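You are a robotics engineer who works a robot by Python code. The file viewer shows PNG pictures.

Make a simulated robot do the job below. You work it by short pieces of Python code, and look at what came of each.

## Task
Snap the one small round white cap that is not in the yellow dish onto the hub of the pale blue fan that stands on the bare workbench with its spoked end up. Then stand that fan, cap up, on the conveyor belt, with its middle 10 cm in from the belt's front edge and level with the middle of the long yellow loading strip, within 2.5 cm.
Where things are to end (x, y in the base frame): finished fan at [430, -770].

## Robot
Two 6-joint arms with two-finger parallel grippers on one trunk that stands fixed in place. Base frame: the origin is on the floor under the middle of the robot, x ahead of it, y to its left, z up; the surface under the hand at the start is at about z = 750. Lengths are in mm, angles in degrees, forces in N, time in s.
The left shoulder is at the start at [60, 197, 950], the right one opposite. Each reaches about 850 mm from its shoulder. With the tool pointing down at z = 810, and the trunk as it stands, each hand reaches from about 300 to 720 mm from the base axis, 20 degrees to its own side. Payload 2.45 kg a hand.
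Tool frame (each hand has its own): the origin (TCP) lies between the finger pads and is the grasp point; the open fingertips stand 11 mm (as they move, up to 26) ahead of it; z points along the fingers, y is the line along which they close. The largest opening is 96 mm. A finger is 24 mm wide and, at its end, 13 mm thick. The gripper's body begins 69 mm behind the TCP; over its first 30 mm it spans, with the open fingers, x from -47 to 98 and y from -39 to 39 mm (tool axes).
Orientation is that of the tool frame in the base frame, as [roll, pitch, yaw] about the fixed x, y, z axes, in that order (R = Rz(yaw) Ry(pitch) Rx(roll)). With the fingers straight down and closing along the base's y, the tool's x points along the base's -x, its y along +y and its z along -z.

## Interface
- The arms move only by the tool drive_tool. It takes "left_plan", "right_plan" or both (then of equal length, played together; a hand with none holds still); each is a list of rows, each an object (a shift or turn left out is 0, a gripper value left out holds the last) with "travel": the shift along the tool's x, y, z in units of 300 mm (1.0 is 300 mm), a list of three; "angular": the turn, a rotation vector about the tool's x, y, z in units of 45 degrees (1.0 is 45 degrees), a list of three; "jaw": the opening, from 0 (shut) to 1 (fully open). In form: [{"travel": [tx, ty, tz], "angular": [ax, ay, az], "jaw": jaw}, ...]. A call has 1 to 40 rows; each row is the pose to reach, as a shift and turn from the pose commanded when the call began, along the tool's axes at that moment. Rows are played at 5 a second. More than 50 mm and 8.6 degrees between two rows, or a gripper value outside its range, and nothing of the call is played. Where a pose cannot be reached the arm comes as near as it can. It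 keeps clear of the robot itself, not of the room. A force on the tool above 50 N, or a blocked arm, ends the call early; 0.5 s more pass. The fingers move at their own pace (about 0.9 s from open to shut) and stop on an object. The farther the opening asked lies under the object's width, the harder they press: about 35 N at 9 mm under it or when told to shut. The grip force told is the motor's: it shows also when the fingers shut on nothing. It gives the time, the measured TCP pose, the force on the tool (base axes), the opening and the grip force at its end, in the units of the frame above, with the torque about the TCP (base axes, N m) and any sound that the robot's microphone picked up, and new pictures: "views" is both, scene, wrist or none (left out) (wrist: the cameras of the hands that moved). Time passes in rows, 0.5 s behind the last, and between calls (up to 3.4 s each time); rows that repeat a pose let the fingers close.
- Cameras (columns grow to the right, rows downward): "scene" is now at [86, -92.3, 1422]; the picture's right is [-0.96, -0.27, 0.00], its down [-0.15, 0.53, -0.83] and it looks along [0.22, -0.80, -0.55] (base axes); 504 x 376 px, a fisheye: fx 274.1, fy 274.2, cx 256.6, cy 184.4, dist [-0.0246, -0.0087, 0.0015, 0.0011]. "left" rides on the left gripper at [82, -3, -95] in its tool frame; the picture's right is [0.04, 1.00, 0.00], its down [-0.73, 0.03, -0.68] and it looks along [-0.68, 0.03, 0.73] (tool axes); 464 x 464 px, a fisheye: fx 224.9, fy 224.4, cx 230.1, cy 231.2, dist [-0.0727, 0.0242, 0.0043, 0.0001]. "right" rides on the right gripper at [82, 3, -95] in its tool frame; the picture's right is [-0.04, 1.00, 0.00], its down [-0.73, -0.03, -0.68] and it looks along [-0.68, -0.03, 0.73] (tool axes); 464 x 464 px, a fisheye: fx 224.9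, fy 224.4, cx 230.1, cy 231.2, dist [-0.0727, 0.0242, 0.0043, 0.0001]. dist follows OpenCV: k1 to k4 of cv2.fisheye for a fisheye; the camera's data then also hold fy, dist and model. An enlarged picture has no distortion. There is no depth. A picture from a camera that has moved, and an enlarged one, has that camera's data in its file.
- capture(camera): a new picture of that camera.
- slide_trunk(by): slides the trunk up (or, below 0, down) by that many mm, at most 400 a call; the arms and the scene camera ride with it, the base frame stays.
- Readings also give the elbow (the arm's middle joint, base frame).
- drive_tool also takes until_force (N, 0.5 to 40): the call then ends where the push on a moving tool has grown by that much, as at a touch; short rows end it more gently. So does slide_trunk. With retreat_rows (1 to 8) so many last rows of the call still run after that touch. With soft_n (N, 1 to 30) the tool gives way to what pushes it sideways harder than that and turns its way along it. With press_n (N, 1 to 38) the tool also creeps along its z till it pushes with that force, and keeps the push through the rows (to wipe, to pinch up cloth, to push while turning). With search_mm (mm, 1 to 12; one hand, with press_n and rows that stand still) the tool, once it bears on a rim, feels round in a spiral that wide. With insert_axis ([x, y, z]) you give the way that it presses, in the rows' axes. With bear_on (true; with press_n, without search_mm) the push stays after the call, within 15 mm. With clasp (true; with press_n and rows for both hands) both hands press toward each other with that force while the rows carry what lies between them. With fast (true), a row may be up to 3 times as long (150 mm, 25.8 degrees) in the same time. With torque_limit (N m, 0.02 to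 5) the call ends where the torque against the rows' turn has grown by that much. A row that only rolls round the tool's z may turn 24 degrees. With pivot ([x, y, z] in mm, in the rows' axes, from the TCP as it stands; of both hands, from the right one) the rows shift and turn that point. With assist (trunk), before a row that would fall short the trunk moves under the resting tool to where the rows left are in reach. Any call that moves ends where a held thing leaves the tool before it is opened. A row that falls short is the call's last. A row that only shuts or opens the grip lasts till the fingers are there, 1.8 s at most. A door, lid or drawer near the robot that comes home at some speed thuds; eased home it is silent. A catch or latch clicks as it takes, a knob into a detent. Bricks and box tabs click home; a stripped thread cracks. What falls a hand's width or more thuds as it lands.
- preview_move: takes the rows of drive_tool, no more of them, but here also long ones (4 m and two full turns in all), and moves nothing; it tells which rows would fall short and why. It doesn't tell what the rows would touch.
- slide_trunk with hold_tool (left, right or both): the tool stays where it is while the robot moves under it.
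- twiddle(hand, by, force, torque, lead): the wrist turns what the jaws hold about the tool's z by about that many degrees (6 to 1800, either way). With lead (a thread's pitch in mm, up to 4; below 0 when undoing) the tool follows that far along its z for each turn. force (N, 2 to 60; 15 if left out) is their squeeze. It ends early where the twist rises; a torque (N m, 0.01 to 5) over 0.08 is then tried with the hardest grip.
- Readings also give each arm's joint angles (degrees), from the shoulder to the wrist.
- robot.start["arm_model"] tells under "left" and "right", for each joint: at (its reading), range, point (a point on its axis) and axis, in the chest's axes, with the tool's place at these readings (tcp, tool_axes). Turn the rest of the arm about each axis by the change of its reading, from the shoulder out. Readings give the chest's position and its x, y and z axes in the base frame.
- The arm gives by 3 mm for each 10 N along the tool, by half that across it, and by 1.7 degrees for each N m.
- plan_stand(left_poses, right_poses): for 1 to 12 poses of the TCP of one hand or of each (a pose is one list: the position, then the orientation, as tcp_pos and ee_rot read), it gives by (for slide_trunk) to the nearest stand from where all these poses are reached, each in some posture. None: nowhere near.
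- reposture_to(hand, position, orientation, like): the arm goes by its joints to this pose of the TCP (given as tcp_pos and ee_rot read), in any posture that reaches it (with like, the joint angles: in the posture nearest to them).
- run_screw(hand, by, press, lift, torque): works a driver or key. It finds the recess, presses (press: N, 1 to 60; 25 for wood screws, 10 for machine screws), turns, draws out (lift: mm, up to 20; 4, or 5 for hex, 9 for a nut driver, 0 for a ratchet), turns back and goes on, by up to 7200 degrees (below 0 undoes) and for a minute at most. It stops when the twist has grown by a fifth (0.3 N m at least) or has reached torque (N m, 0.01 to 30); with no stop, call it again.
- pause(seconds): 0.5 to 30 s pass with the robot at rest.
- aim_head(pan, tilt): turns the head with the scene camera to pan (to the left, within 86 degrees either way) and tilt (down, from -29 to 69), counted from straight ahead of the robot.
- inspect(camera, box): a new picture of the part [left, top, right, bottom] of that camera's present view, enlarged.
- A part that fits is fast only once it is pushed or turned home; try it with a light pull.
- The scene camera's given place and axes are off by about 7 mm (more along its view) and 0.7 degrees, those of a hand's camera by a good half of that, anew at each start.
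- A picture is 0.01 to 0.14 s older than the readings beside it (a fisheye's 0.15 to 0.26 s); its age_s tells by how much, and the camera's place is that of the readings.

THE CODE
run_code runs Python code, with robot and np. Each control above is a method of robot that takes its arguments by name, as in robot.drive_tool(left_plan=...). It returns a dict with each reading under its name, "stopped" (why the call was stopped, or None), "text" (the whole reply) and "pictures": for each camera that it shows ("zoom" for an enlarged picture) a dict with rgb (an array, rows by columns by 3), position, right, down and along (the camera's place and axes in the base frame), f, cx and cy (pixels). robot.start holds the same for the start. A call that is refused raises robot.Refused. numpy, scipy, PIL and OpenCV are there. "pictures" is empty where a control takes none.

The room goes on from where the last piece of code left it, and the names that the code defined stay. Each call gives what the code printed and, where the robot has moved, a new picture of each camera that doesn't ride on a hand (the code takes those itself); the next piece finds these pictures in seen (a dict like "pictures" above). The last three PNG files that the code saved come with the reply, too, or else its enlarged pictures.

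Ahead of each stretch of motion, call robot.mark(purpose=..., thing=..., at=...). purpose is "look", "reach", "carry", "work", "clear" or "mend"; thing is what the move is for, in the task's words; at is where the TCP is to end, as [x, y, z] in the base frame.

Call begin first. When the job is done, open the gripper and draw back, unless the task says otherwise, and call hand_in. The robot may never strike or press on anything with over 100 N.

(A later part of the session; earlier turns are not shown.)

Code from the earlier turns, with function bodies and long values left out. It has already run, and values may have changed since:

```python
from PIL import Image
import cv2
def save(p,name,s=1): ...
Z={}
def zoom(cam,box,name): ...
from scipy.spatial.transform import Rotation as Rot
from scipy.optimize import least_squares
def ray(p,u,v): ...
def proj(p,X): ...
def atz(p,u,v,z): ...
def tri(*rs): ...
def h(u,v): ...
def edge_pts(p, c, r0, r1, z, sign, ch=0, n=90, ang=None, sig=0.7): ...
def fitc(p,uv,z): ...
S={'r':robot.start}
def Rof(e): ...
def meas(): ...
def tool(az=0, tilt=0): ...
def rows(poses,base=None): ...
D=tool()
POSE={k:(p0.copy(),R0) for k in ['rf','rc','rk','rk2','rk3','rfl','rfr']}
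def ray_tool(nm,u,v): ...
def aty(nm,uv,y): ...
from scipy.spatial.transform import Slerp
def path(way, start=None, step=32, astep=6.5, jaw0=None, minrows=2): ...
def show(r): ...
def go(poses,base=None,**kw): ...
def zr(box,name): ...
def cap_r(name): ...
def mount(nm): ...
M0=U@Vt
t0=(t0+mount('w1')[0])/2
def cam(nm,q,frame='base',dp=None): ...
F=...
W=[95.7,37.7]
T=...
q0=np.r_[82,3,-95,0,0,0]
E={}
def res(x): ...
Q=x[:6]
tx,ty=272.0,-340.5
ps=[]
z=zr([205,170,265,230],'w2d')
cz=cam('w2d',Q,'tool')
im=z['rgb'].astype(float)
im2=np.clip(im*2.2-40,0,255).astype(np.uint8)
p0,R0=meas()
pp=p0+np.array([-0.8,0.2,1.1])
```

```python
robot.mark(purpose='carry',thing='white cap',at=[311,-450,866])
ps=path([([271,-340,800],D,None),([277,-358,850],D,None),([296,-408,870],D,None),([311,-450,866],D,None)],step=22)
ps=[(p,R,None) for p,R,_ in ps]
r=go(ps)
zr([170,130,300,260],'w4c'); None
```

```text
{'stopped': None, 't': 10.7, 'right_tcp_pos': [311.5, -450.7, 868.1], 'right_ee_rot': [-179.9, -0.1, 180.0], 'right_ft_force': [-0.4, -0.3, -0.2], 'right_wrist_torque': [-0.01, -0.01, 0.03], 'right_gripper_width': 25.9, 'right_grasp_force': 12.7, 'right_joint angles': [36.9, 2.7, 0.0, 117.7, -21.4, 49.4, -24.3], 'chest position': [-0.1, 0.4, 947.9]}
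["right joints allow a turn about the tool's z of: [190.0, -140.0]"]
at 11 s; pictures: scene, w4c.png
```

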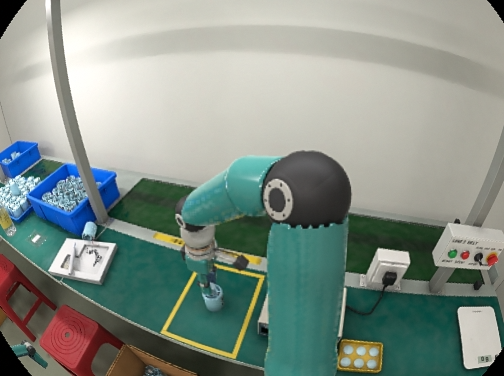

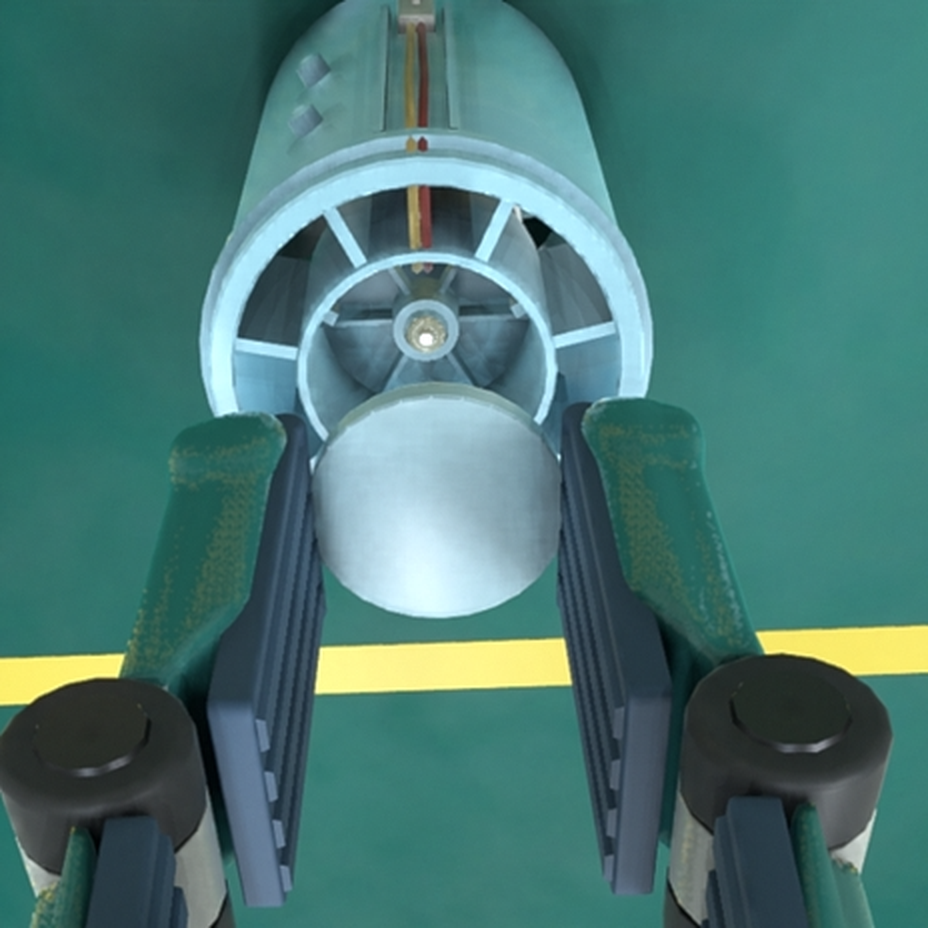

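```python
zr([190,145,280,235],'w4d')
cz=cam('w4d',Q,'tool')
for zz in (22,23,24):
    e=edge_pts(cz,[1,0],11.5,15,zz,-1,ang=np.radians(np.r_[-60:60:3,120:240:3])); print('cap',zz,fitc(cz,e,zz))
E['w4cap']=e
cz=cam('w4d',Q)
for zz in (815,818,821,824,827,830):
    c=atz(cam('w4c',Q),*h(428,365),zz)
    e=edge_pts(cz,c,12.5,15,zz,1,ang=np.radians(np.r_[75:285:3])); e2=edge_pts(cz,c,14,17,zz,-1,ang=np.radians(np.r_[95:265:3]));e3=edge_pts(cz,c,20,24,zz,1,ang=np.radians(np.r_[95:265:3]))
    print(zz,fitc(cz,e,zz),fitc(cz,e2,zz),fitc(cz,e3,zz))
```

```text
cap 22 (array([ 2.13,  0.  , 12.83]), np.float64(0.039146957841511565))
cap 23 (array([ 1.71, -0.02, 13.16]), np.float64(0.10717049472028517))
cap 24 (array([ 1.42,  0.02, 13.6 ]), np.float64(0.19049556816949043))
815 (array([ 311.32, -451.69,   13.83]), np.float64(0.06131851387593201)) (array([ 309.93, -451.46,   14.51]), np.float64(0.18716177635209696)) (array([ 311.26, -451.68,   22.08]), np.float64(0.029306784007054887))
818 (array([ 308.87, -451.6 ,   13.48]), np.float64(0.199026273150273)) (array([ 308.22, -451.33,   14.37]), np.float64(0.24264190582907297)) (array([ 309.61, -451.64,   21.61]), np.float64(0.034514016032421324))
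821 (array([ 306.92, -451.6 ,   13.21]), np.float64(0.2619993706031103)) (array([ 304.83, -451.06,   14.23]), np.float64(0.4776565732511697)) (array([ 307.14, -451.53,   20.81]), np.float64(0.2422728184074714))
824 (array([ 304.72, -451.39,   13.03]), np.float64(0.38081320636694116)) (array([ 305.03, -451.5 ,   15.27]), np.float64(0.7857293384315636)) (array([ 301.76, -451.11,   19.96]), np.float64(0.3312580315752811))
827 (array([ 302.58, -451.18,   13.23]), np.float64(0.7153774592801412)) (array([ 302.73, -451.19,   14.75]), np.float64(0.647018295570879)) (array([ 301.09, -451.29,   20.5 ]), np.float64(0.3145084872405892))
830 (array([ 300.75, -451.12,   13.7 ]), np.float64(0.4522639607410328)) (array([ 300.4 , -451.13,   14.71]), np.float64(0.8087206505260252)) (array([ 302.54, -451.56,   22.83]), np.float64(0.09803329611404266))
at 11 s; pictures: w4d.png
```

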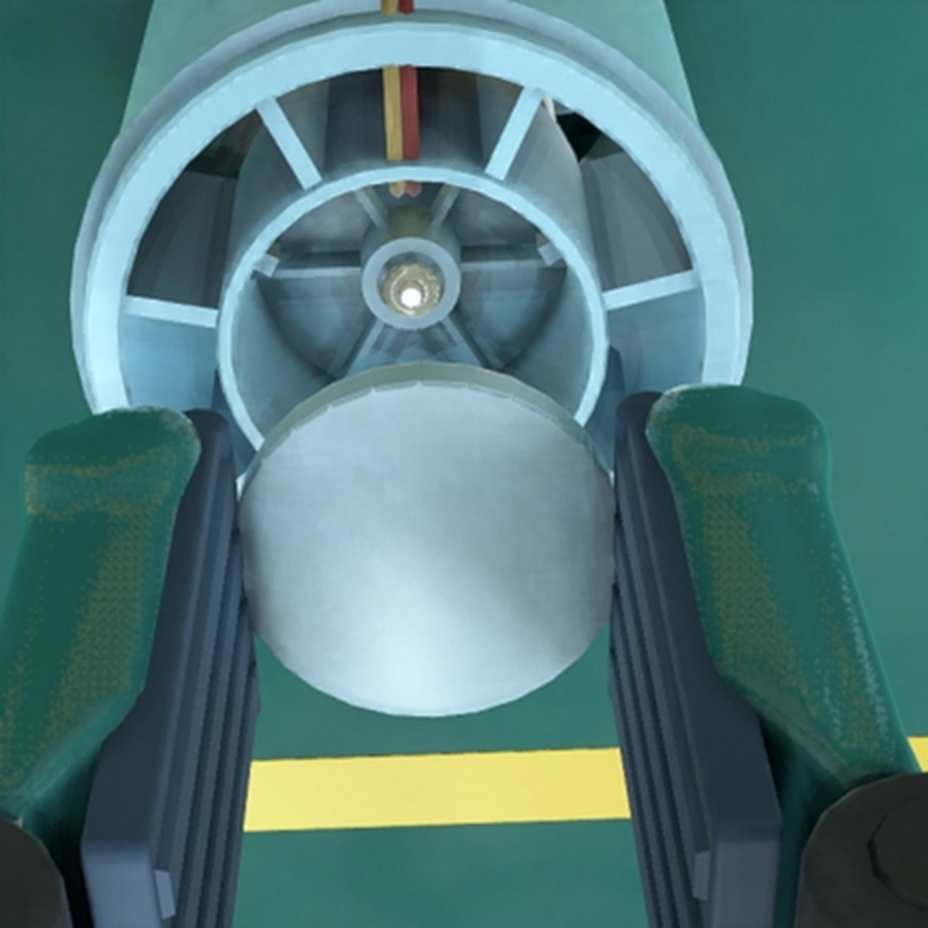

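```python
def ring(nm,c,z,r,sign,ang=None,w=0.9,ch=0,it=2):
    cz=cam(nm,Q)
    for _ in range(it):
        e=edge_pts(cz,c,r-w,r+w,z,sign,ang=ang,ch=ch); f,m=fitc(cz,e,z); c=f[:2]; r=f[2]; w=min(w,0.6)
    P=np.array([atz(cz,u,v,z) for u,v in e]); ok=abs(np.linalg.norm(P[:,:2]-c,axis=1)-r)<max(0.15,3*m)
    print(nm,f,round(m,3),ok.sum(),len(e))
    return e[ok]
G={}
G['rf','hub']=ring('rf',[312.5,-450.3],815.2,13.8,1); G['rf','out']=ring('rf',[312.5,-450.3],815.2,22.1,1)
G['w1f','hub']=ring('w1f',[312.3,-450.1],815.2,13.8,1); G['w1f','out']=ring('w1f',[312.3,-450.1],815.2,22.1,1)
G['w4d','hub']=ring('w4d',[311.2,-451.7],815.2,13.8,1,np.radians(np.r_[65:295:3])); G['w4d','out']=ring('w4d',[311.2,-451.7],815.2,22.1,1,np.radians(np.r_[95:265:3]))
G['rc','cap']=E['rc']; G['w1c','cap']=E['w1c']
G['w2d','cap']=edge_pts(cam('w2d',Q,'tool'),[1.5,0.3],12.3,14.3,23.5,-1)
grp=lambda nm: 0 if nm.startswith('r') else {'w1':1,'w2':2,'w4':3}[nm[:2]]
# tape edges in w4d: far tape (x const), both edges
TL=[('w4d',3,(260,761)),('w4d',3,(610,748)),('w4d',2,(255,831)),('w4d',2,(620,819)),('w4c',3,(10,658)),('w4c',3,(915,626)),('w4c',2,(10,705)),('w4c',2,(915,674))]
T2=T+[('w1k2',4,(488,460)),('w1k2',5,(338,373)),('rk3',6,(544,398)),('rk3',7,(619,465))]
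def res2(x):
    q=x[:6]; zf=x[6:8]; g=x[8]; dw=x[9]; zt=x[10]; bx=x[11:17]; cp=x[17:21]; hb=x[21:26]; dp=x[26:50].reshape(4,6); zo=x[50]
    # tape frame: rectangle x0,y0,lx,ly,width,yaw
    a=np.radians(bx[5]); ex=np.array([np.cos(a),np.sin(a)]); ey=np.array([np.sin(a),-np.cos(a)]); w=bx[4]
    cc=lambda u,v: bx[:2]+ex*u+ey*v
    C=[cc(0,0),cc(w,w),cc(bx[2],bx[3]),cc(bx[2]-w,bx[3]-w),cc(bx[2],0),cc(bx[2]-w,w),cc(0,bx[3]),cc(w,bx[3]-w)]
    out=[]
    for nm,s,k,uvs in F:
        cz=cam(nm,q,'tool')
        for i,uv in enumerate(uvs):
            if uv is None: continue
            out+=list((proj(cz,[(1.5-i)*g,s*(W[k]+dw)/2,zf[k]])[0]-h(*uv))/1.2)
    for nm,i,uv in T2: out+=list((proj(cam(nm,q,dp=dp[grp(nm)]),[*C[i],zt])[0]-h(*uv))/0.7)
    for nm,i,uv in TL:
        P=atz(cam(nm,q,dp=dp[3]),*h(*uv),zt); out.append(((P[:2]-C[i])@ex)/0.3)
    for (nm,k),e in G.items():
        cz=cam(nm,q,dp=dp[grp(nm)])
        c,z,r={'cap':(cp[:2],cp[2],cp[3]),'hub':(hb[:2],hb[2],hb[3]),'out':(hb[:2],hb[2]+zo,hb[4])}[k]
        P=np.array([atz(cz,u,v,z) for u,v in e[::3]])
        out+=list((np.linalg.norm(P[:,:2]-c,axis=1)-r)/(0.35 if nm.startswith('r') else 0.15))
    out+=list((q[:3]-q0[:3])/2)+list(q[3:]/0.4)+[dw/0.5,(zf[0]-10.2)/0.6,(zf[1]-24.8)/0.6,(cp[2]-zt-2.3)/0.3,zo/1]
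    out+=[(775.5+dp[2,2]-(zf[1]+0.8)-zt)/0.4]
    out+=list(dp[:,:3].ravel()/0.5)+list(dp[:,3:].ravel()/0.12)
    return np.array(out)
x0=np.r_[Q,10,25,5.5,0,750,206,-310,212,280,12,0,272,-340,752,13.4,311,-451,816,13.8,22.1,np.zeros(24),0]
s=least_squares(res2,x0,loss='soft_l1'); x=s.x
sd=np.sqrt(np.diag(np.linalg.inv(s.jac.T@s.jac)))
print('q',x[:6],sd[:6]); print('zf',x[6:8],'g',x[8],'dw',x[9],'table',x[10],sd[10]); print(x[11:17]); print('cap',x[17:21],sd[17:21],'hub',x[21:26],sd[21:26],'zo',x[50]);print(x[26:50].reshape(4,6)); print(res2(x)[:62])
X2=x.copy()
```

```text
rf [ 311.48 -450.43   13.76] 0.019 89 90
rf [ 311.5  -450.42   22.14] 0.042 80 90
w1f [ 312.22 -450.08   13.82] 0.033 89 90
w1f [ 312.31 -450.12   22.01] 0.055 83 90
w4d [ 311.24 -451.7    13.82] 0.034 76 77
w4d [ 311.23 -451.68   22.11] 0.048 45 57
q [ 80.98   1.48 -94.99  -0.31   0.04  -0.08] [0.28 0.32 0.57 0.1  0.1  0.1 ]
zf [ 9.98 25.01] g 5.534521146543982 dw -0.3795570063006649 table 748.677949255892 0.9790796736569811
[ 205.68 -310.    211.07  280.9    11.93    0.07]
cap [ 271.59 -340.75  750.96   13.42] [0.51 0.45 0.98 0.05] hub [ 311.49 -450.43  815.46   13.83   22.07] [0.53 0.47 0.83 0.04 0.06] zo 0.029908324775644975
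[[ 0.25  0.15 -0.07  0.14 -0.05  0.01]
 [-0.24 -0.17 -0.4  -0.   -0.03 -0.09]
 [-0.51 -1.03  0.61 -0.01 -0.01  0.  ]
 [ 0.48  1.28 -0.    0.05  0.08 -0.01]]
[ 0.6   1.42  0.59  0.27  0.32  0.13  0.69  0.32  0.88 -1.39 -0.45 -0.09
 -0.08 -0.12  0.75 -0.27 -0.78 -0.87 -1.44 -0.67 -1.19  0.1  -0.07  0.02
  0.49  0.53 -0.04  0.12 -0.41  0.24  0.54  0.2   0.04 -0.53  0.24 -0.17
 -0.52  0.68  0.35 -0.07 -0.57 -0.42  0.26  0.04  0.14  0.3  -0.49  0.05
  0.79  0.27  0.32 -0.18 -0.79  0.19 -0.11 -0.51 -0.06  0.24 -0.12 -0.33
  0.76  0.77]
at 11 s; pictures: none, as the robot has not moved
```

```python
Q=X2[:6].copy(); RC,RH,RO=X2[20],X2[24],X2[25]
def fit3(nm,e,r,z0):
    cz=cam(nm,Q,'tool')
    def f(x):
        P=np.array([atz(cz,u,v,x[2]) for u,v in e]); return np.linalg.norm(P[:,:2]-x[:2],axis=1)-r
    c=fitc(cz,e,z0)[0]
    s=least_squares(f,[c[0],c[1],z0],loss='soft_l1',f_scale=0.08); return s.x,np.median(abs(f(s.x)))
capT2=fit3('w2d',G['w2d','cap'],RC,24); print('cap before grip',capT2)
cz=cam('w4d',Q,'tool')
e=edge_pts(cz,capT2[0][:2],RC-0.7,RC+0.7,capT2[0][2],-1,ang=np.radians(np.r_[110:250:3]))
e1=edge_pts(cz,capT2[0][:2],RC-0.7,RC+0.7,capT2[0][2],-1,ang=np.radians(np.r_[-50:50:3]))
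print('cap now',fitc(cz,np.r_[e,e1],capT2[0][2]),fit3('w4d',np.r_[e,e1],RC,24))
capT=np.r_[fitc(cz,np.r_[e,e1],capT2[0][2])[0][:2],capT2[0][2]]
hT=fit3('w4d',G['w4d','hub'],RH,52); oT=fit3('w4d',G['w4d','out'],RO,52); print(hT,oT)
hubT=(hT[0]+oT[0])/2
p0,R0=meas()
hubB=p0+R0.apply(hubT); print('hubB',hubB)
tgt=hubB-D.apply(capT)+np.array([0,0,2.3+3.5]); print(tgt,tgt-p0)
```

```text
cap before grip (array([ 0.17,  0.37, 25.49]), np.float64(0.021385707748653005))
cap now (array([-0.24,  0.06, 13.29]), np.float64(0.07445347704620442)) (array([-1.03,  0.05, 26.66]), np.float64(0.07254347950311768))
(array([ 0.32, -0.97, 52.63]), np.float64(0.03176888949810319)) (array([ 0.12, -0.97, 53.34]), np.float64(0.016256801582997582))
hubB [ 311.19 -451.76  815.12]
[ 310.95 -451.82  846.41] [ -0.55  -1.12 -21.69]
at 11 s; pictures: none, as the robot has not moved
```

```python
cz=cam('w4d',Q,'tool')
print(fitc(cz,np.r_[e,e1],23.7), fitc(cam('w2d',Q,'tool'),G['w2d','cap'],23.7))
capT=np.r_[fitc(cz,np.r_[e,e1],23.7)[0][:2],23.7]
def rel(d,n=1,jaw=None,ease=True):
    # shift d in tool axes from the commanded pose
    t=np.arange(1,n+1)/n
    if ease: t=0.5*t+0.5*(3*t**2-2*t**3)
    out=[{'travel':(np.array(d)*k/300).tolist()} for k in t]
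    if jaw is not None:
        for o in out: o['jaw']=jaw
    return out
def drive(plan,**kw):
    r=robot.drive_tool(right_plan=plan,**kw); S['r']=r
    js=[o['jaw'] for o in plan if 'jaw' in o]
    if js: S['jaw']=js[-1]
    show(r); return r
d=np.r_[hubT[:2]-capT[:2],23.5]; print(d)
robot.mark(purpose='carry',thing='white cap',at=[312,-451.5,842])
r=drive(rel(d,4))
zr([185,150,285,250],'w5d'); None
```

```text
(array([ 0.97,  0.09, 13.09]), np.float64(0.07310665997096066)) (array([ 1.37,  0.39, 13.22]), np.float64(0.02107758362364276))
[-0.75 -1.05 23.5 ]
{'stopped': None, 't': 11.7, 'right_tcp_pos': [311.5, -451.5, 844.2], 'right_ee_rot': [180.0, -0.2, 179.9], 'right_ft_force': [0.7, 0.2, 0.3], 'right_wrist_torque': [0.01, 0.01, -0.02], 'right_gripper_width': 25.9, 'right_grasp_force': 12.2, 'right_joint angles': [38.1, 5.3, 0.0, 119.3, -22.6, 45.1, -23.3], 'chest position': [-0.0, 0.4, 947.9]}
["right joints allow a turn about the tool's z of: [190.0, -150.0]"]
at 12 s; pictures: scene, w5d.png
```

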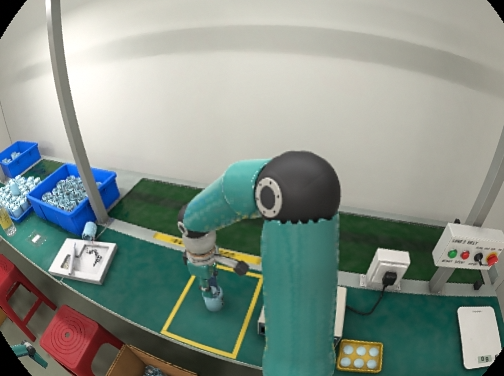

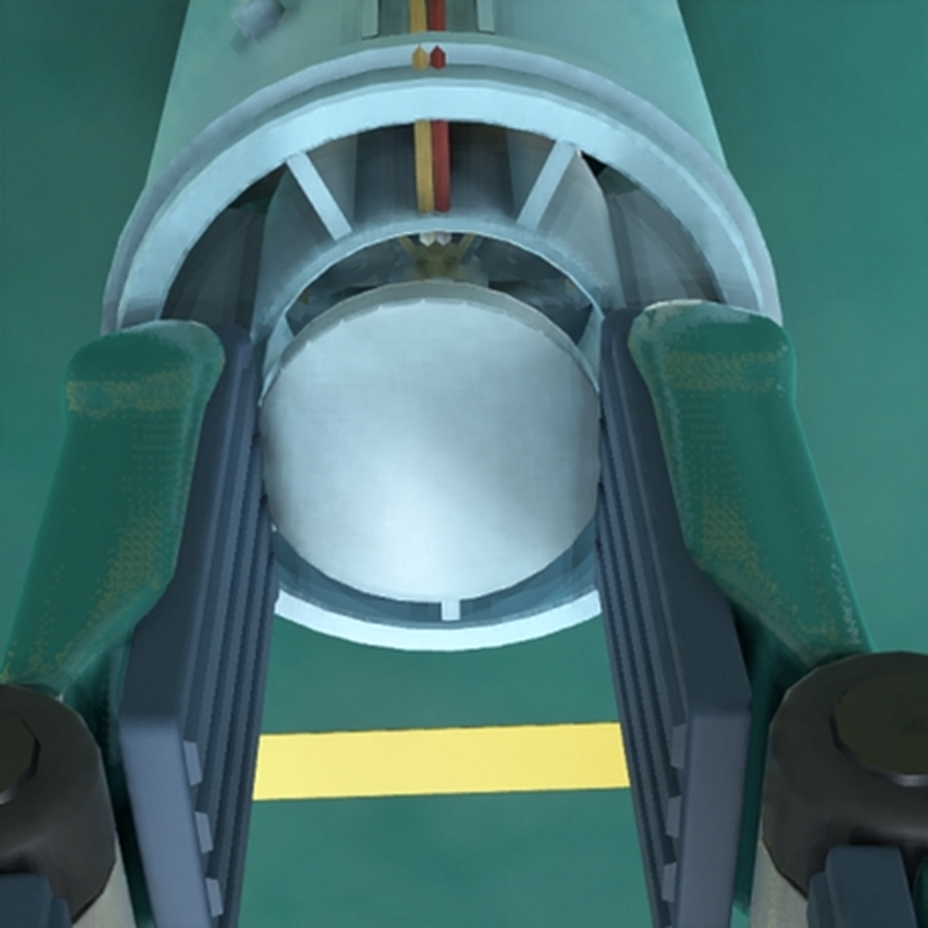

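```python
def ringT(nm,c,z,r,sign,ang,w=0.9,it=2,ch=0):
    cz=cam(nm,Q,'tool'); c=np.array(c,float)
    for _ in range(it):
        e=edge_pts(cz,c,r-w,r+w,z,sign,ang=np.radians(ang),ch=ch); f,m=fitc(cz,e,z); c=f[:2]; r=f[2]; w=min(w,0.6)
    P=np.array([atz(cz,u,v,z) for u,v in e]); ok=abs(np.linalg.norm(P[:,:2]-c,axis=1)-r)<max(0.12,3*m)
    print(nm,z,f,round(m,3),ok.sum(),len(e))
    return e[ok]
eo=ringT('w5d',[1,0],29.4,22.07,1,np.r_[-65:65:2,150:210:2])
eh=ringT('w5d',[1,0],29.4,13.83,1,np.r_[-50:50:2])
ec=ringT('w5d',[1,0.1],23.7,13.2,-1,np.r_[-45:45:2,135:225:2],w=0.6)
print('outer',fit3('w5d',eo,RO,29),'hub',fit3('w5d',eh,RH,29))
cz=cam('w5d',Q,'tool')
for zz in (27,28,29,30,31): print(zz,fitc(cz,eo,zz))
im=cv2.resize(Z['w5d']['rgb'],None,fx=2,fy=2,interpolation=cv2.INTER_CUBIC)
for ee,col in [(eo,(255,0,0)),(eh,(255,0,255)),(ec,(255,128,0))]:
    for u,v in ee: cv2.circle(im,(int(2*u+1),int(2*v+1)),1,col,-1)
Image.fromarray(im).save('dbg.png')
```

```text
w5d 29.4 [ 1.13  0.36 22.27] 0.203 80 82
w5d 29.4 [ 4.54 -0.52 11.16] 0.103 34 39
w5d 23.7 [ 0.92 -0.01 13.07] 0.039 74 88
outer (array([ 1.87,  0.39, 28.23]), np.float64(0.19619672391402965)) hub (array([-13.96,  -0.94,  59.69]), np.float64(0.07824980057614539))
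27 (array([ 2.66,  0.4 , 21.85]), np.float64(0.1972503711732081))
28 (array([ 2.01,  0.39, 22.03]), np.float64(0.1988711127260494))
29 (array([ 1.37,  0.38, 22.21]), np.float64(0.2004923683307922))
30 (array([ 0.73,  0.37, 22.39]), np.float64(0.20211404455527315))
31 (array([ 0.09,  0.37, 22.57]), np.float64(0.20373616574150866))
at 12 s; pictures: dbg.png
```

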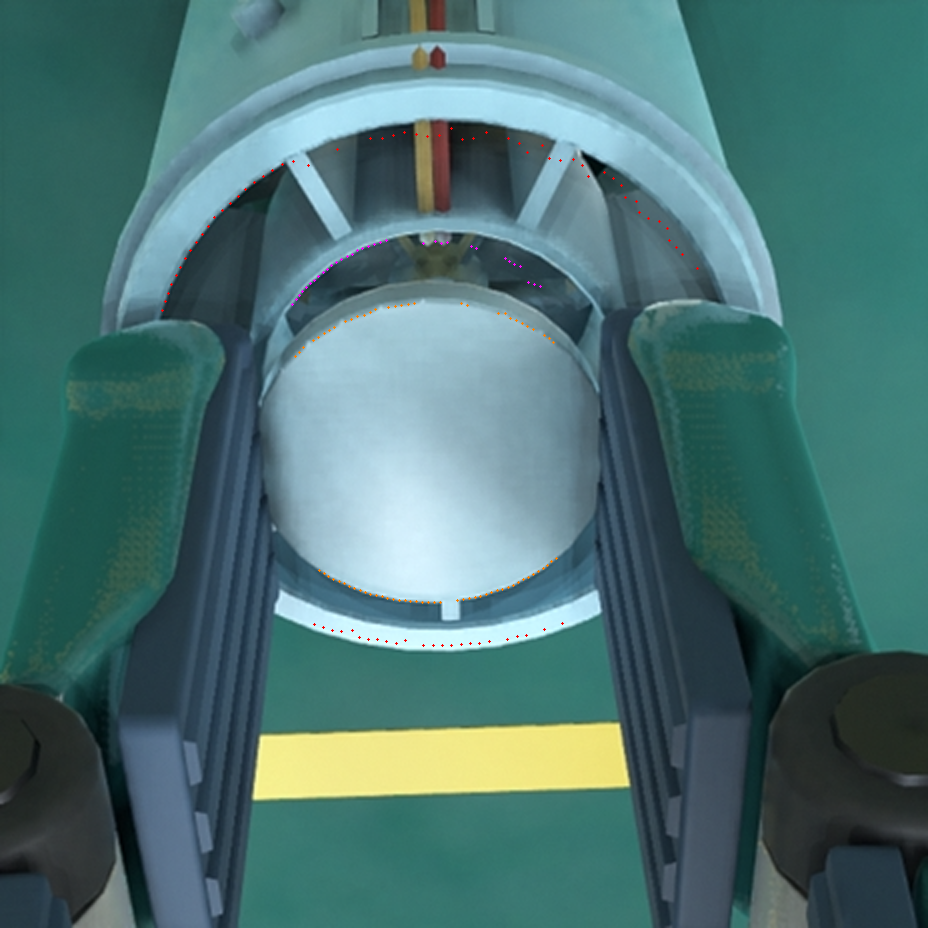

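```python
eo=ringT('w5d',[2.3,0.5],29.4,22.07,1,np.r_[-65:65:2,150:210:2],w=1.3,it=3)
eh=ringT('w5d',[2.3,0.5],29.4,13.83,1,np.r_[-50:50:2],w=1.0,it=1)
print('outer',fit3('w5d',eo,RO,29),'hub',fit3('w5d',eh,RH,29))
cz=cam('w5d',Q,'tool')
for zz in (27,28,29,30,31): print(zz,fitc(cz,eo,zz))
im=cv2.resize(Z['w5d']['rgb'],None,fx=2,fy=2,interpolation=cv2.INTER_CUBIC)
for ee,col in [(eo,(255,0,0)),(eh,(255,0,255)),(ec,(255,128,0))]:
    for u,v in ee: cv2.circle(im,(int(2*u+1),int(2*v+1)),1,col,-1)
Image.fromarray(im).save('dbg.png')
```

```text
w5d 29.4 [ 2.42  1.01 21.91] 0.045 84 95
w5d 29.4 [ 3.05  0.87 13.16] 0.016 47 50
outer (array([ 1.82,  1.02, 30.35]), np.float64(0.04312101553996861)) hub (array([-1.18,  0.83, 36.27]), np.float64(0.014261770461549972))
27 (array([ 3.93,  1.03, 21.48]), np.float64(0.042188492146429724))
28 (array([ 3.3 ,  1.03, 21.66]), np.float64(0.042517752914182694))
29 (array([ 2.67,  1.03, 21.84]), np.float64(0.042846794679523015))
30 (array([ 2.04,  1.02, 22.01]), np.float64(0.043175619085983996))
31 (array([ 1.4 ,  1.02, 22.19]), np.float64(0.043504229927894045))
at 12 s; pictures: dbg.png
```

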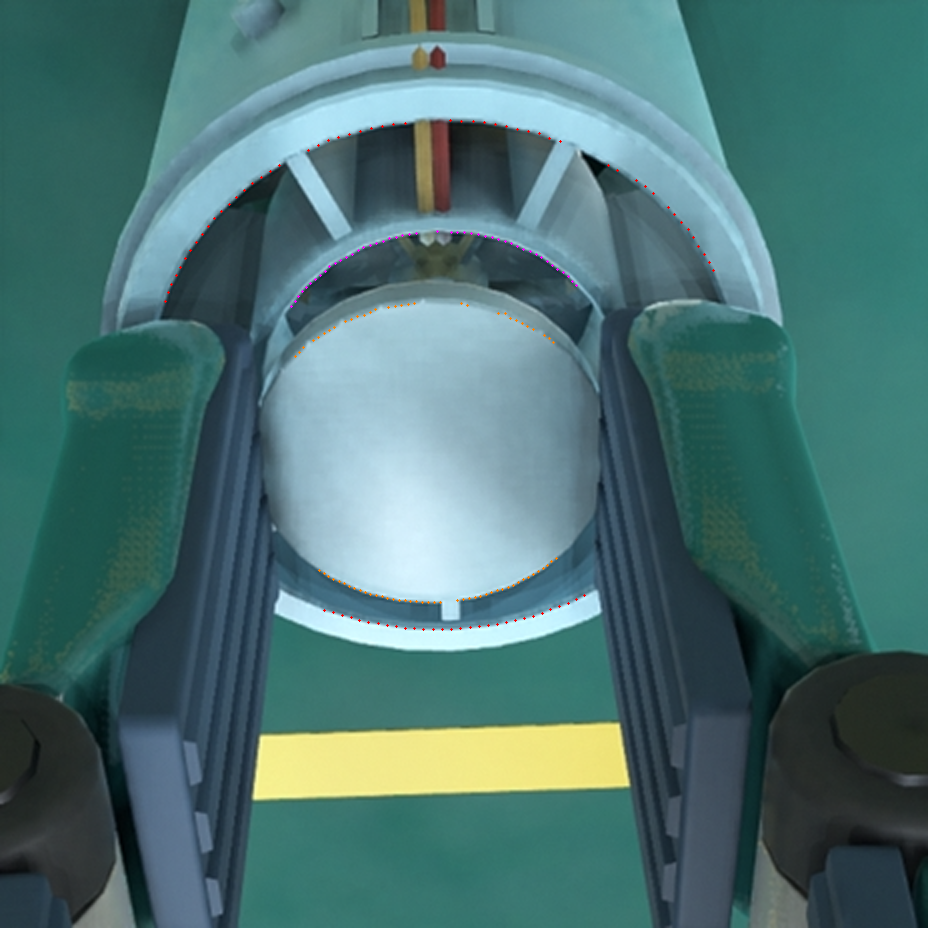

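```python
plan=[{'travel':(np.array([1.0*min(1,(i+1)/2),0.9*min(1,(i+1)/2),z])/300).tolist()} for i,z in enumerate(np.arange(1,8.1,0.75))]
r=drive(plan,until_force=2.0)
zr([185,150,285,250],'w6d'); None
```

```text
{'stopped': "stopped in row 2 (right hand): the force on the tool changed by as much as was asked; the commanded pose now lies on the row's line, as far along as the tool got", 't': 12.6, 'right_tcp_pos': [311.6, -451.5, 844.2], 'right_ee_rot': [-179.9, -0.2, 180.0], 'right_ft_force': [-1.0, -0.8, 2.7], 'right_wrist_torque': [0.02, -0.01, 0.01], 'right_gripper_width': 25.9, 'right_grasp_force': 12.8, 'right_joint angles': [38.1, 5.4, 0.0, 119.3, -22.6, 45.1, -23.3], 'chest position': [-0.1, 0.5, 947.9]}
["right joints allow a turn about the tool's z of: [190.0, -150.0]", "stopped in row 2 (right hand): the force on the tool changed by as much as was asked; the commanded pose now lies on the row's line, as far along as the tool got"]
at 13 s; pictures: scene, w6d.png
```

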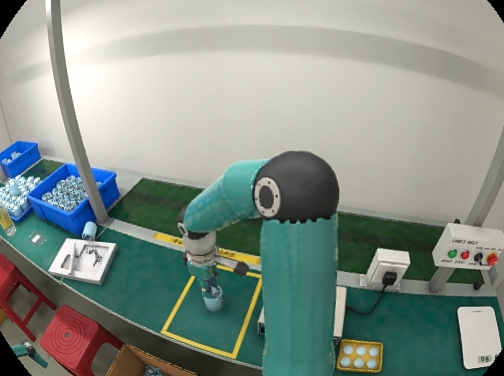

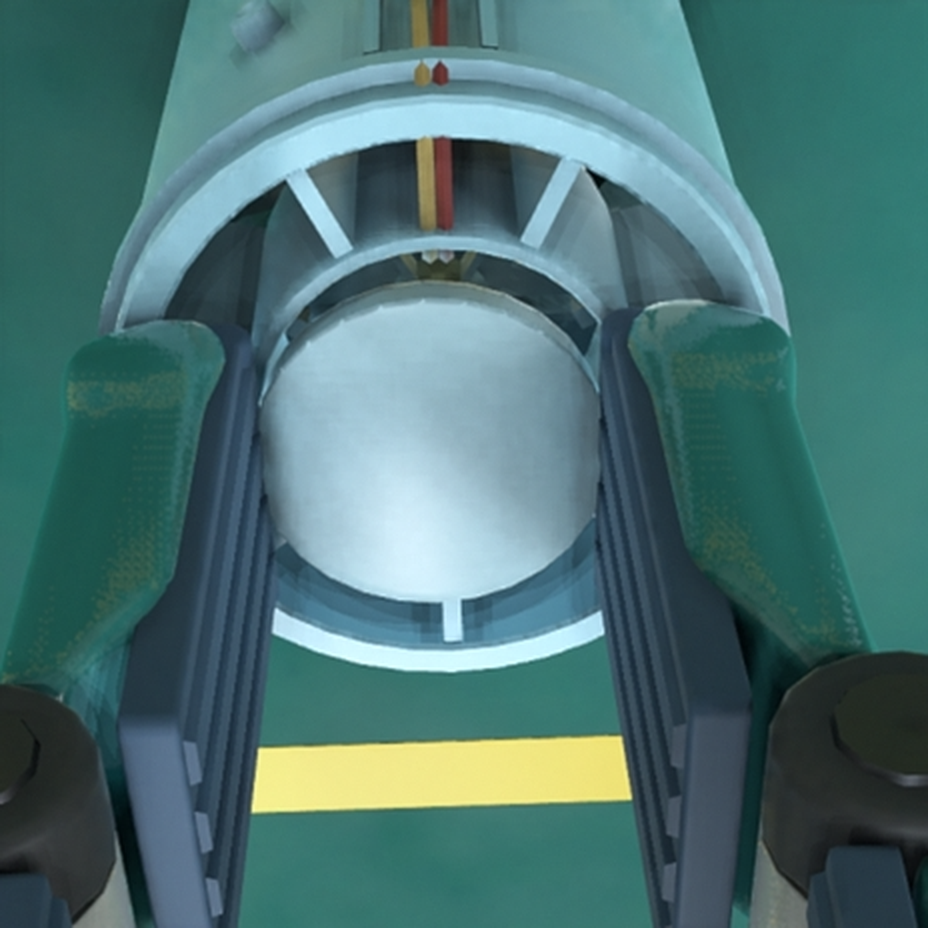

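```python
rr=robot.capture(camera='right'); print(rr['text'], rr.keys())
zr([185,150,285,250],'w7d')
for nm in ['w1','w1c','w1l','w2c','w2d','w3c','w4c','w4d','w5d','w6d','w7d']:
    z=Z[nm]; M=np.c_[z['right'],z['down'],z['along']]; R=M@M0.T
    print(nm,z['position'],z['age_s'],z['position']-R@t0,POSE[nm][0],Rot.from_matrix(R).as_euler('xyz',degrees=True))
eo=ringT('w7d',[2.3,1],27,22.0,1,np.r_[-65:65:2,150:210:2],w=1.3,it=3)
print('outer',fit3('w7d',eo,RO,27))
cz=cam('w7d',Q,'tool')
for zz in (25,26,27,28,29,30): print(zz,fitc(cz,eo,zz))
```

```text
taken dict_keys(['stopped', 'text', 'taken', 'pictures'])
w1 [ 187.9 -335.4  910.5] 0.22 [ 269.93 -339.97  815.97] [ 270.  -339.9  815.6] [ 179.65    0.19 -179.98]
w1c [ 187.9 -335.4  910.5] 0.22 [ 269.93 -339.97  815.97] [ 270.  -339.9  815.6] [ 179.65    0.19 -179.98]
w1l [ 187.9 -335.4  910.5] 0.22 [ 269.93 -339.97  815.97] [ 270.  -339.9  815.6] [ 179.65    0.19 -179.98]
w2c [ 189.5 -336.4  869.5] 0.243 [ 270.85 -341.86  774.45] [ 272.5 -340.   775.5] [-179.86   -0.22  179.97]
w2d [ 189.5 -336.4  869.5] 0.243 [ 270.85 -341.86  774.45] [ 272.5 -340.   775.5] [-179.86   -0.22  179.97]
w3c [ 189.4 -334.5  870.8] 0.248 [ 270.63 -339.71  775.65] [ 270.5 -339.3  776. ] [-179.9    -0.29 -179.91]
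w4c [ 230.1 -445.8  961.4] 0.223 [ 311.24 -451.18  866.17] [ 311.5 -450.7  868.1] [-179.81   -0.34 -179.93]
w4d [ 230.1 -445.8  961.4] 0.223 [ 311.24 -451.18  866.17] [ 311.5 -450.7  868.1] [-179.81   -0.34 -179.93]
w5d [ 230.3 -445.4  937.8] 0.237 [ 311.59 -450.63  842.69] [ 311.5 -451.5  844.2] [-179.92   -0.26 -179.95]
w6d [ 230.3 -445.4  937.8] 0.234 [ 311.64 -450.65  842.73] [ 311.6 -451.5  844.2] [-179.9    -0.23 -179.93]
w7d [ 230.3 -445.4  937.8] 0.234 [ 311.64 -450.65  842.73] [ 311.6 -451.5  844.2] [-179.9    -0.23 -179.93]
w7d 27 [ 2.25  1.15 22.01] 0.045 86 95
outer (array([ 2.03,  1.16, 27.34]), np.float64(0.03479955391569334))
25 (array([ 3.54,  1.17, 21.65]), np.float64(0.034427717610734376))
26 (array([ 2.89,  1.17, 21.83]), np.float64(0.03470522732720305))
27 (array([ 2.25,  1.16, 22.01]), np.float64(0.03498261705082051))
28 (array([ 1.6 ,  1.16, 22.19]), np.float64(0.03525988672562974))
29 (array([ 0.96,  1.16, 22.37]), np.float64(0.0355370409714002))
30 (array([ 0.31,  1.16, 22.55]), np.float64(0.035814079917910746))
at 13 s; pictures: w7d.png
```

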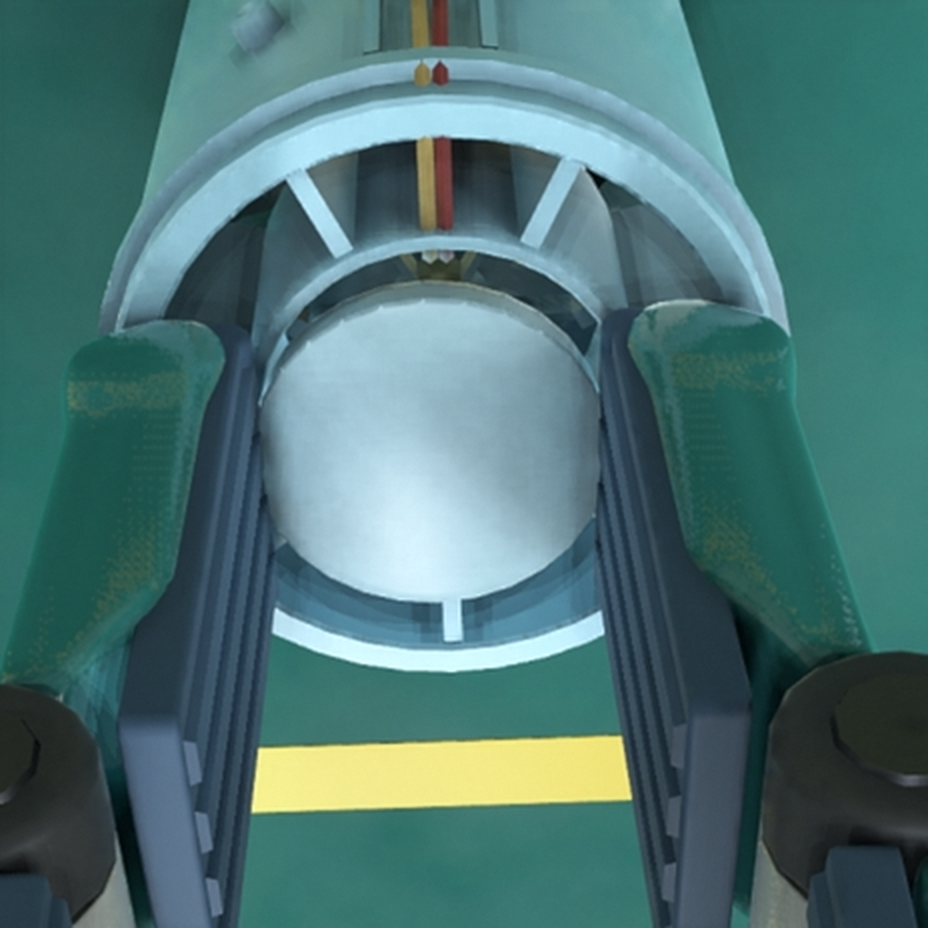

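```python
eh=ringT('w7d',[2.9,1.15],26,13.7,1,np.r_[-45:45:2],w=0.8,it=1)
cz=cam('w7d',Q,'tool')
def cfix(cz,e,z,r):
    P=np.array([atz(cz,u,v,z) for u,v in e])[:,:2]
    return least_squares(lambda c:np.linalg.norm(P-c,axis=1)-r,[1,0],loss='soft_l1',f_scale=0.08).x
print('hub',cfix(cz,eh,26,13.83*21.83/22.07))
eb=ringT('w7d',[0.95,0],26,13.1,-1,np.r_[-45:45:2],w=0.8,it=1)
print('cap bottom',cfix(cz,eb,26,13.1))
robot.mark(purpose='carry',thing='white cap',at=[309.7,-450.4,843.5])
plan=[{'travel':(np.array(d)/300).tolist()} for d in [(0,0,-1.6),(1.0,0.6,-1.8),(1.95,1.15,-1.6)]]
r=drive(plan)
```

```text
w7d 26 [ 3.43  0.98 13.21] 0.017 41 43
hub [2.91 0.98]
w7d 26 [ 1.69 -0.   12.72] 0.019 40 41
cap bottom [ 1.28 -0.05]
{'stopped': None, 't': 13.4, 'right_tcp_pos': [310.1, -449.4, 845.5], 'right_ee_rot': [-179.9, -0.2, 180.0], 'right_ft_force': [0.3, -0.4, 0.2], 'right_wrist_torque': [0.04, 0.01, 0.05], 'right_gripper_width': 25.9, 'right_grasp_force': 12.8, 'right_joint angles': [38.1, 5.0, 0.0, 119.7, -22.7, 45.0, -23.3], 'chest position': [-0.0, 0.4, 947.9]}
["right joints allow a turn about the tool's z of: [190.0, -150.0]"]
at 13 s; pictures: scene
```

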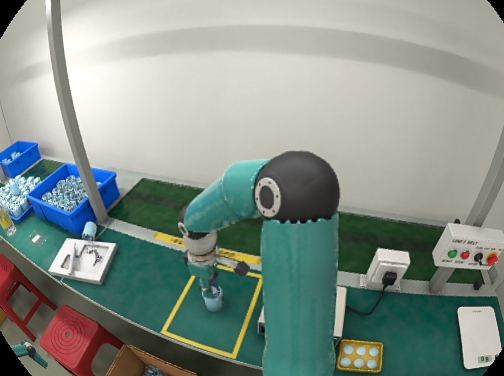

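```python
zr([185,150,285,250],'w8d')
eo=ringT('w8d',[1,0],27,22.0,1,np.r_[-65:65:2,150:210:2],w=1.3,it=3)
print('outer',fit3('w8d',eo,21.83,27))
cz=cam('w8d',Q,'tool')
for zz in (26,27,28): print(zz,fitc(cz,eo,zz))
```

```text
w8d 27 [ 1.61  1.78 21.98] 0.04 80 94
outer (array([ 2.14,  1.81, 26.19]), np.float64(0.03236662296655446))
26 (array([ 2.26,  1.81, 21.8 ]), np.float64(0.03230244826248452))
27 (array([ 1.61,  1.81, 21.98]), np.float64(0.03257334179816063))
28 (array([ 0.96,  1.81, 22.16]), np.float64(0.03284429815935219))
at 13 s; pictures: w8d.png
```

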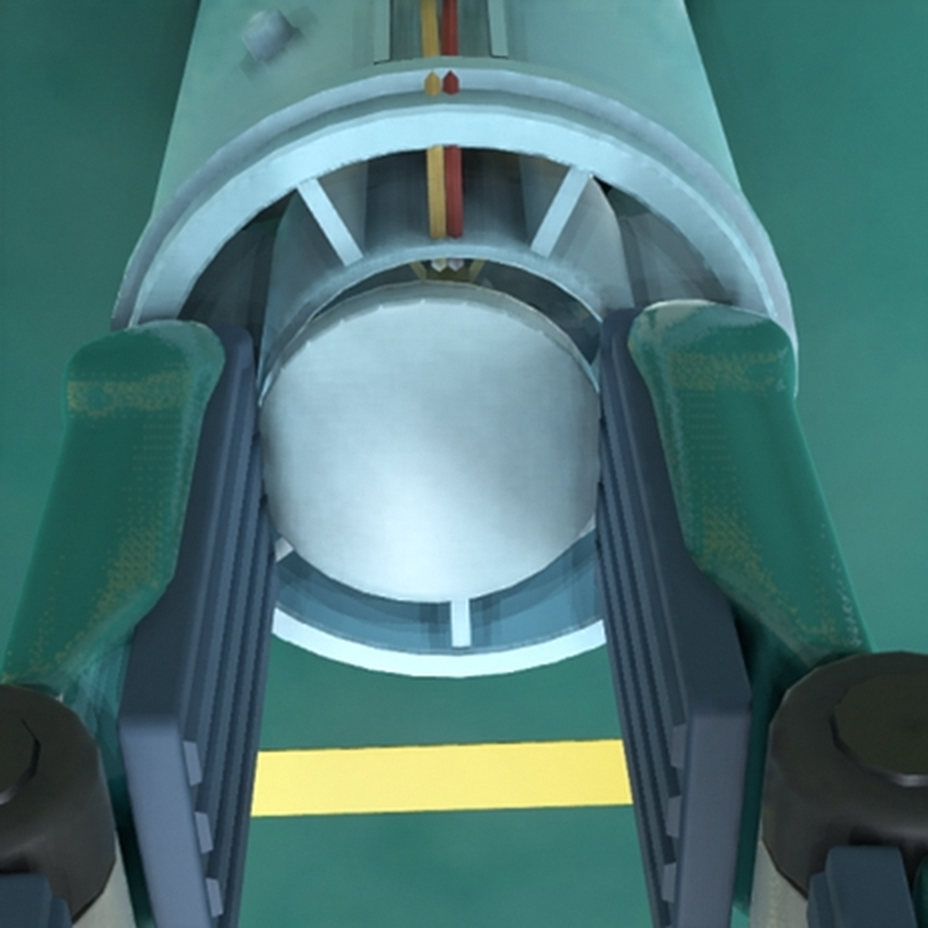

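```python
A=rr['pictures']['right']; Z['w7']=A; POSE['w7']=POSE['w7d']
B=cap_r('w8')
print(B['position'],A['position'])
ga=cv2.cvtColor(A['rgb'],cv2.COLOR_RGB2GRAY); gb=cv2.cvtColor(B['rgb'],cv2.COLOR_RGB2GRAY)
pts=cv2.goodFeaturesToTrack(ga,120,0.02,10)
nx,st,er=cv2.calcOpticalFlowPyrLK(ga,gb,pts,None,winSize=(15,15),maxLevel=1)
im=cv2.resize(B['rgb'],None,fx=2,fy=2,interpolation=cv2.INTER_CUBIC)
for a,b in zip(pts[:,0],nx[:,0]):
    cv2.circle(im,tuple((2*a).astype(int)),2,(255,0,0),-1)
    cv2.line(im,tuple((2*a).astype(int)),tuple((2*a+20*(b-a)).astype(int)),(255,0,255),1)
Image.fromarray(im).save('dbg.png')
```

```text
[ 229.3 -444.9  939.4] [ 230.3 -445.4  937.8]
at 13 s; pictures: w8.png, dbg.png
```

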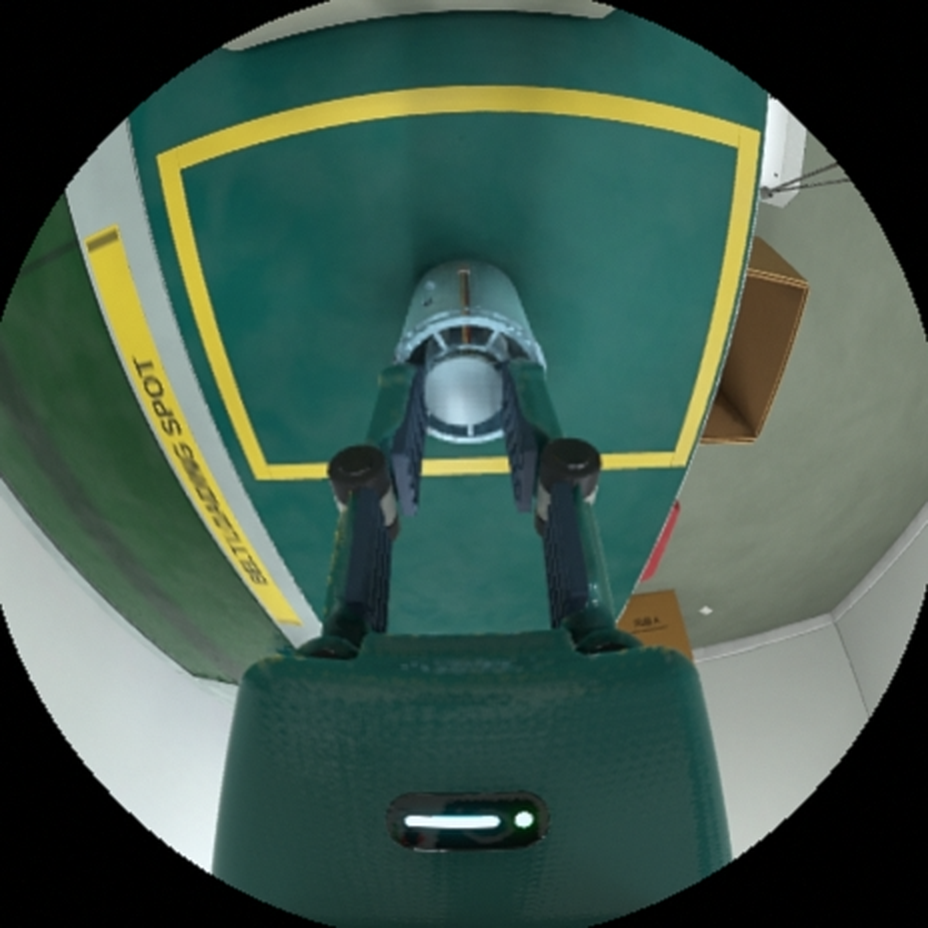

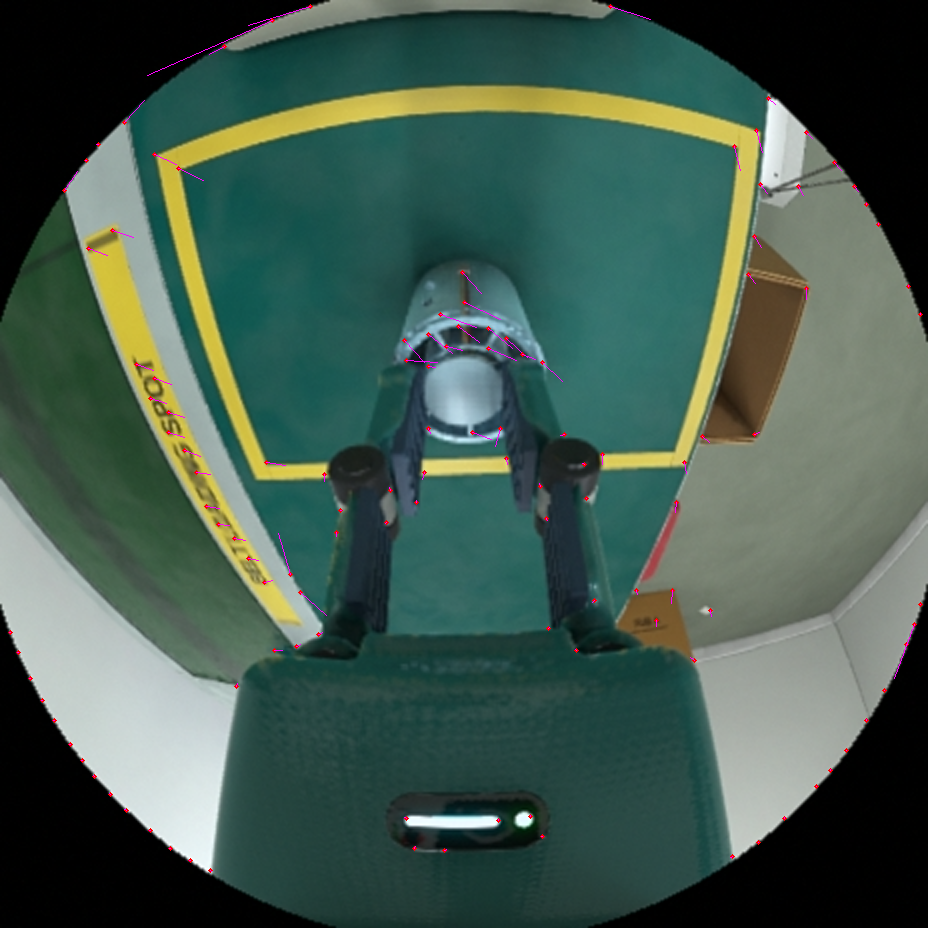

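```python
r=robot.pause(seconds=0.5); S['r']=r; show(r)
zr([185,150,285,250],'w9d')
eo=ringT('w9d',[1,0.8],27,22.0,1,np.r_[-65:65:2,150:210:2],w=1.5,it=3)
print('outer',fit3('w9d',eo,21.83,27))
cz=cam('w9d',Q,'tool')
for zz in (26,27,28): print(zz,fitc(cz,eo,zz))
print(Z['w9d']['position'])
```

```text
{'stopped': None, 't': 13.9, 'right_tcp_pos': [310.2, -449.4, 845.6], 'right_ee_rot': [-179.9, -0.2, 180.0], 'right_ft_force': [-0.2, -0.9, -0.2], 'right_wrist_torque': [0.0, -0.01, 0.0], 'right_gripper_width': 25.9, 'right_grasp_force': 12.5, 'right_joint angles': [38.1, 5.0, 0.0, 119.6, -22.7, 45.1, -23.4], 'chest position': [-0.0, 0.4, 947.9]}
[]
w9d 27 [ 1.03  0.49 21.94] 0.045 79 92
outer (array([ 1.4 ,  0.52, 26.43]), np.float64(0.036850159773131))
26 (array([ 1.68,  0.52, 21.75]), np.float64(0.03755025131398426))
27 (array([ 1.03,  0.51, 21.93]), np.float64(0.037835458645215425))
28 (array([ 0.37,  0.51, 22.11]), np.float64(0.03812041120540144))
[ 229.4 -445.   939.5]
at 14 s; pictures: scene, w9d.png
```

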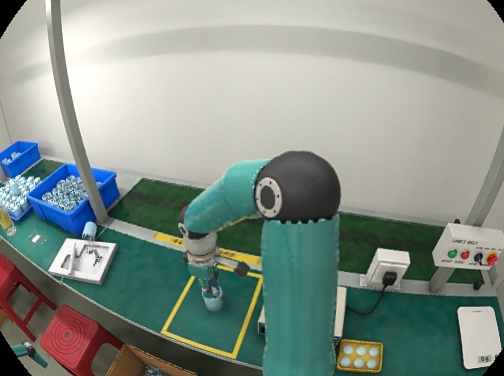

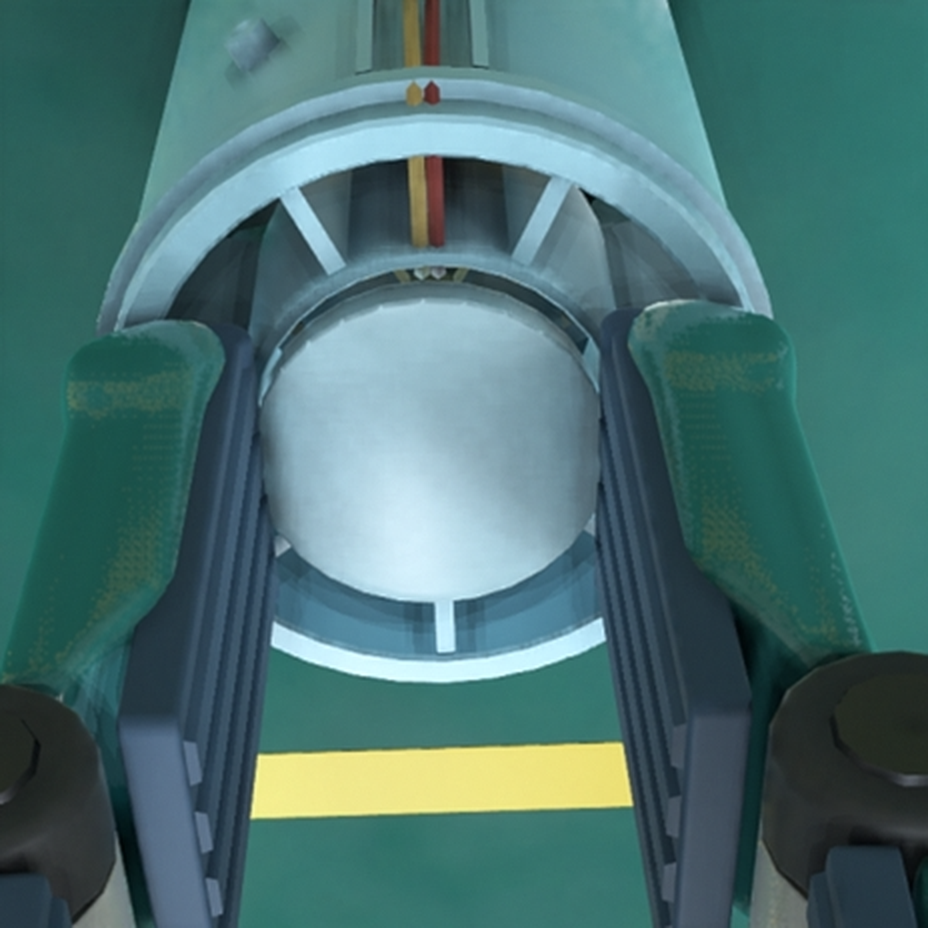

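```python
plan=[{'travel':(np.array(d)/300).tolist()} for d in [(0.1,0.5,0),(0.1,0.5,0.5),(0.1,0.5,1.0),(0.1,0.5,1.5),(0.1,0.5,2.0),(0.1,0.5,2.5),(0.1,0.5,3.0),(0.1,0.5,3.5),(0.1,0.5,4.0)]]
r=drive(plan,until_force=2.5)
zr([185,150,285,250],'w10d')
eo=ringT('w10d',[1,0.3],26,21.8,1,np.r_[-65:65:2,150:210:2],w=1.5,it=3)
print('outer',fit3('w10d',eo,21.83,27))
```

```text
{'stopped': "stopped in row 7 (right hand): the force on the tool changed by as much as was asked; the commanded pose now lies on the row's line, as far along as the tool got", 't': 15.8, 'right_tcp_pos': [310.4, -450.3, 843.7], 'right_ee_rot': [-179.9, -0.2, 180.0], 'right_ft_force': [-1.7, -0.1, 2.6], 'right_wrist_torque': [0.04, 0.0, -0.03], 'right_gripper_width': 25.9, 'right_grasp_force': 12.8, 'right_joint angles': [38.1, 5.0, 0.0, 119.8, -22.8, 44.9, -23.2], 'chest position': [-0.2, 0.5, 947.9]}
["right joints allow a turn about the tool's z of: [190.0, -150.0]", "stopped in row 7 (right hand): the force on the tool changed by as much as was asked; the commanded pose now lies on the row's line, as far along as the tool got"]
w10d 26 [ 0.47 -0.13 21.83] 0.047 82 92
outer (array([ 0.47, -0.12, 26.  ]), np.float64(0.039738585279316396))
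at 16 s; pictures: scene, w10d.png
```

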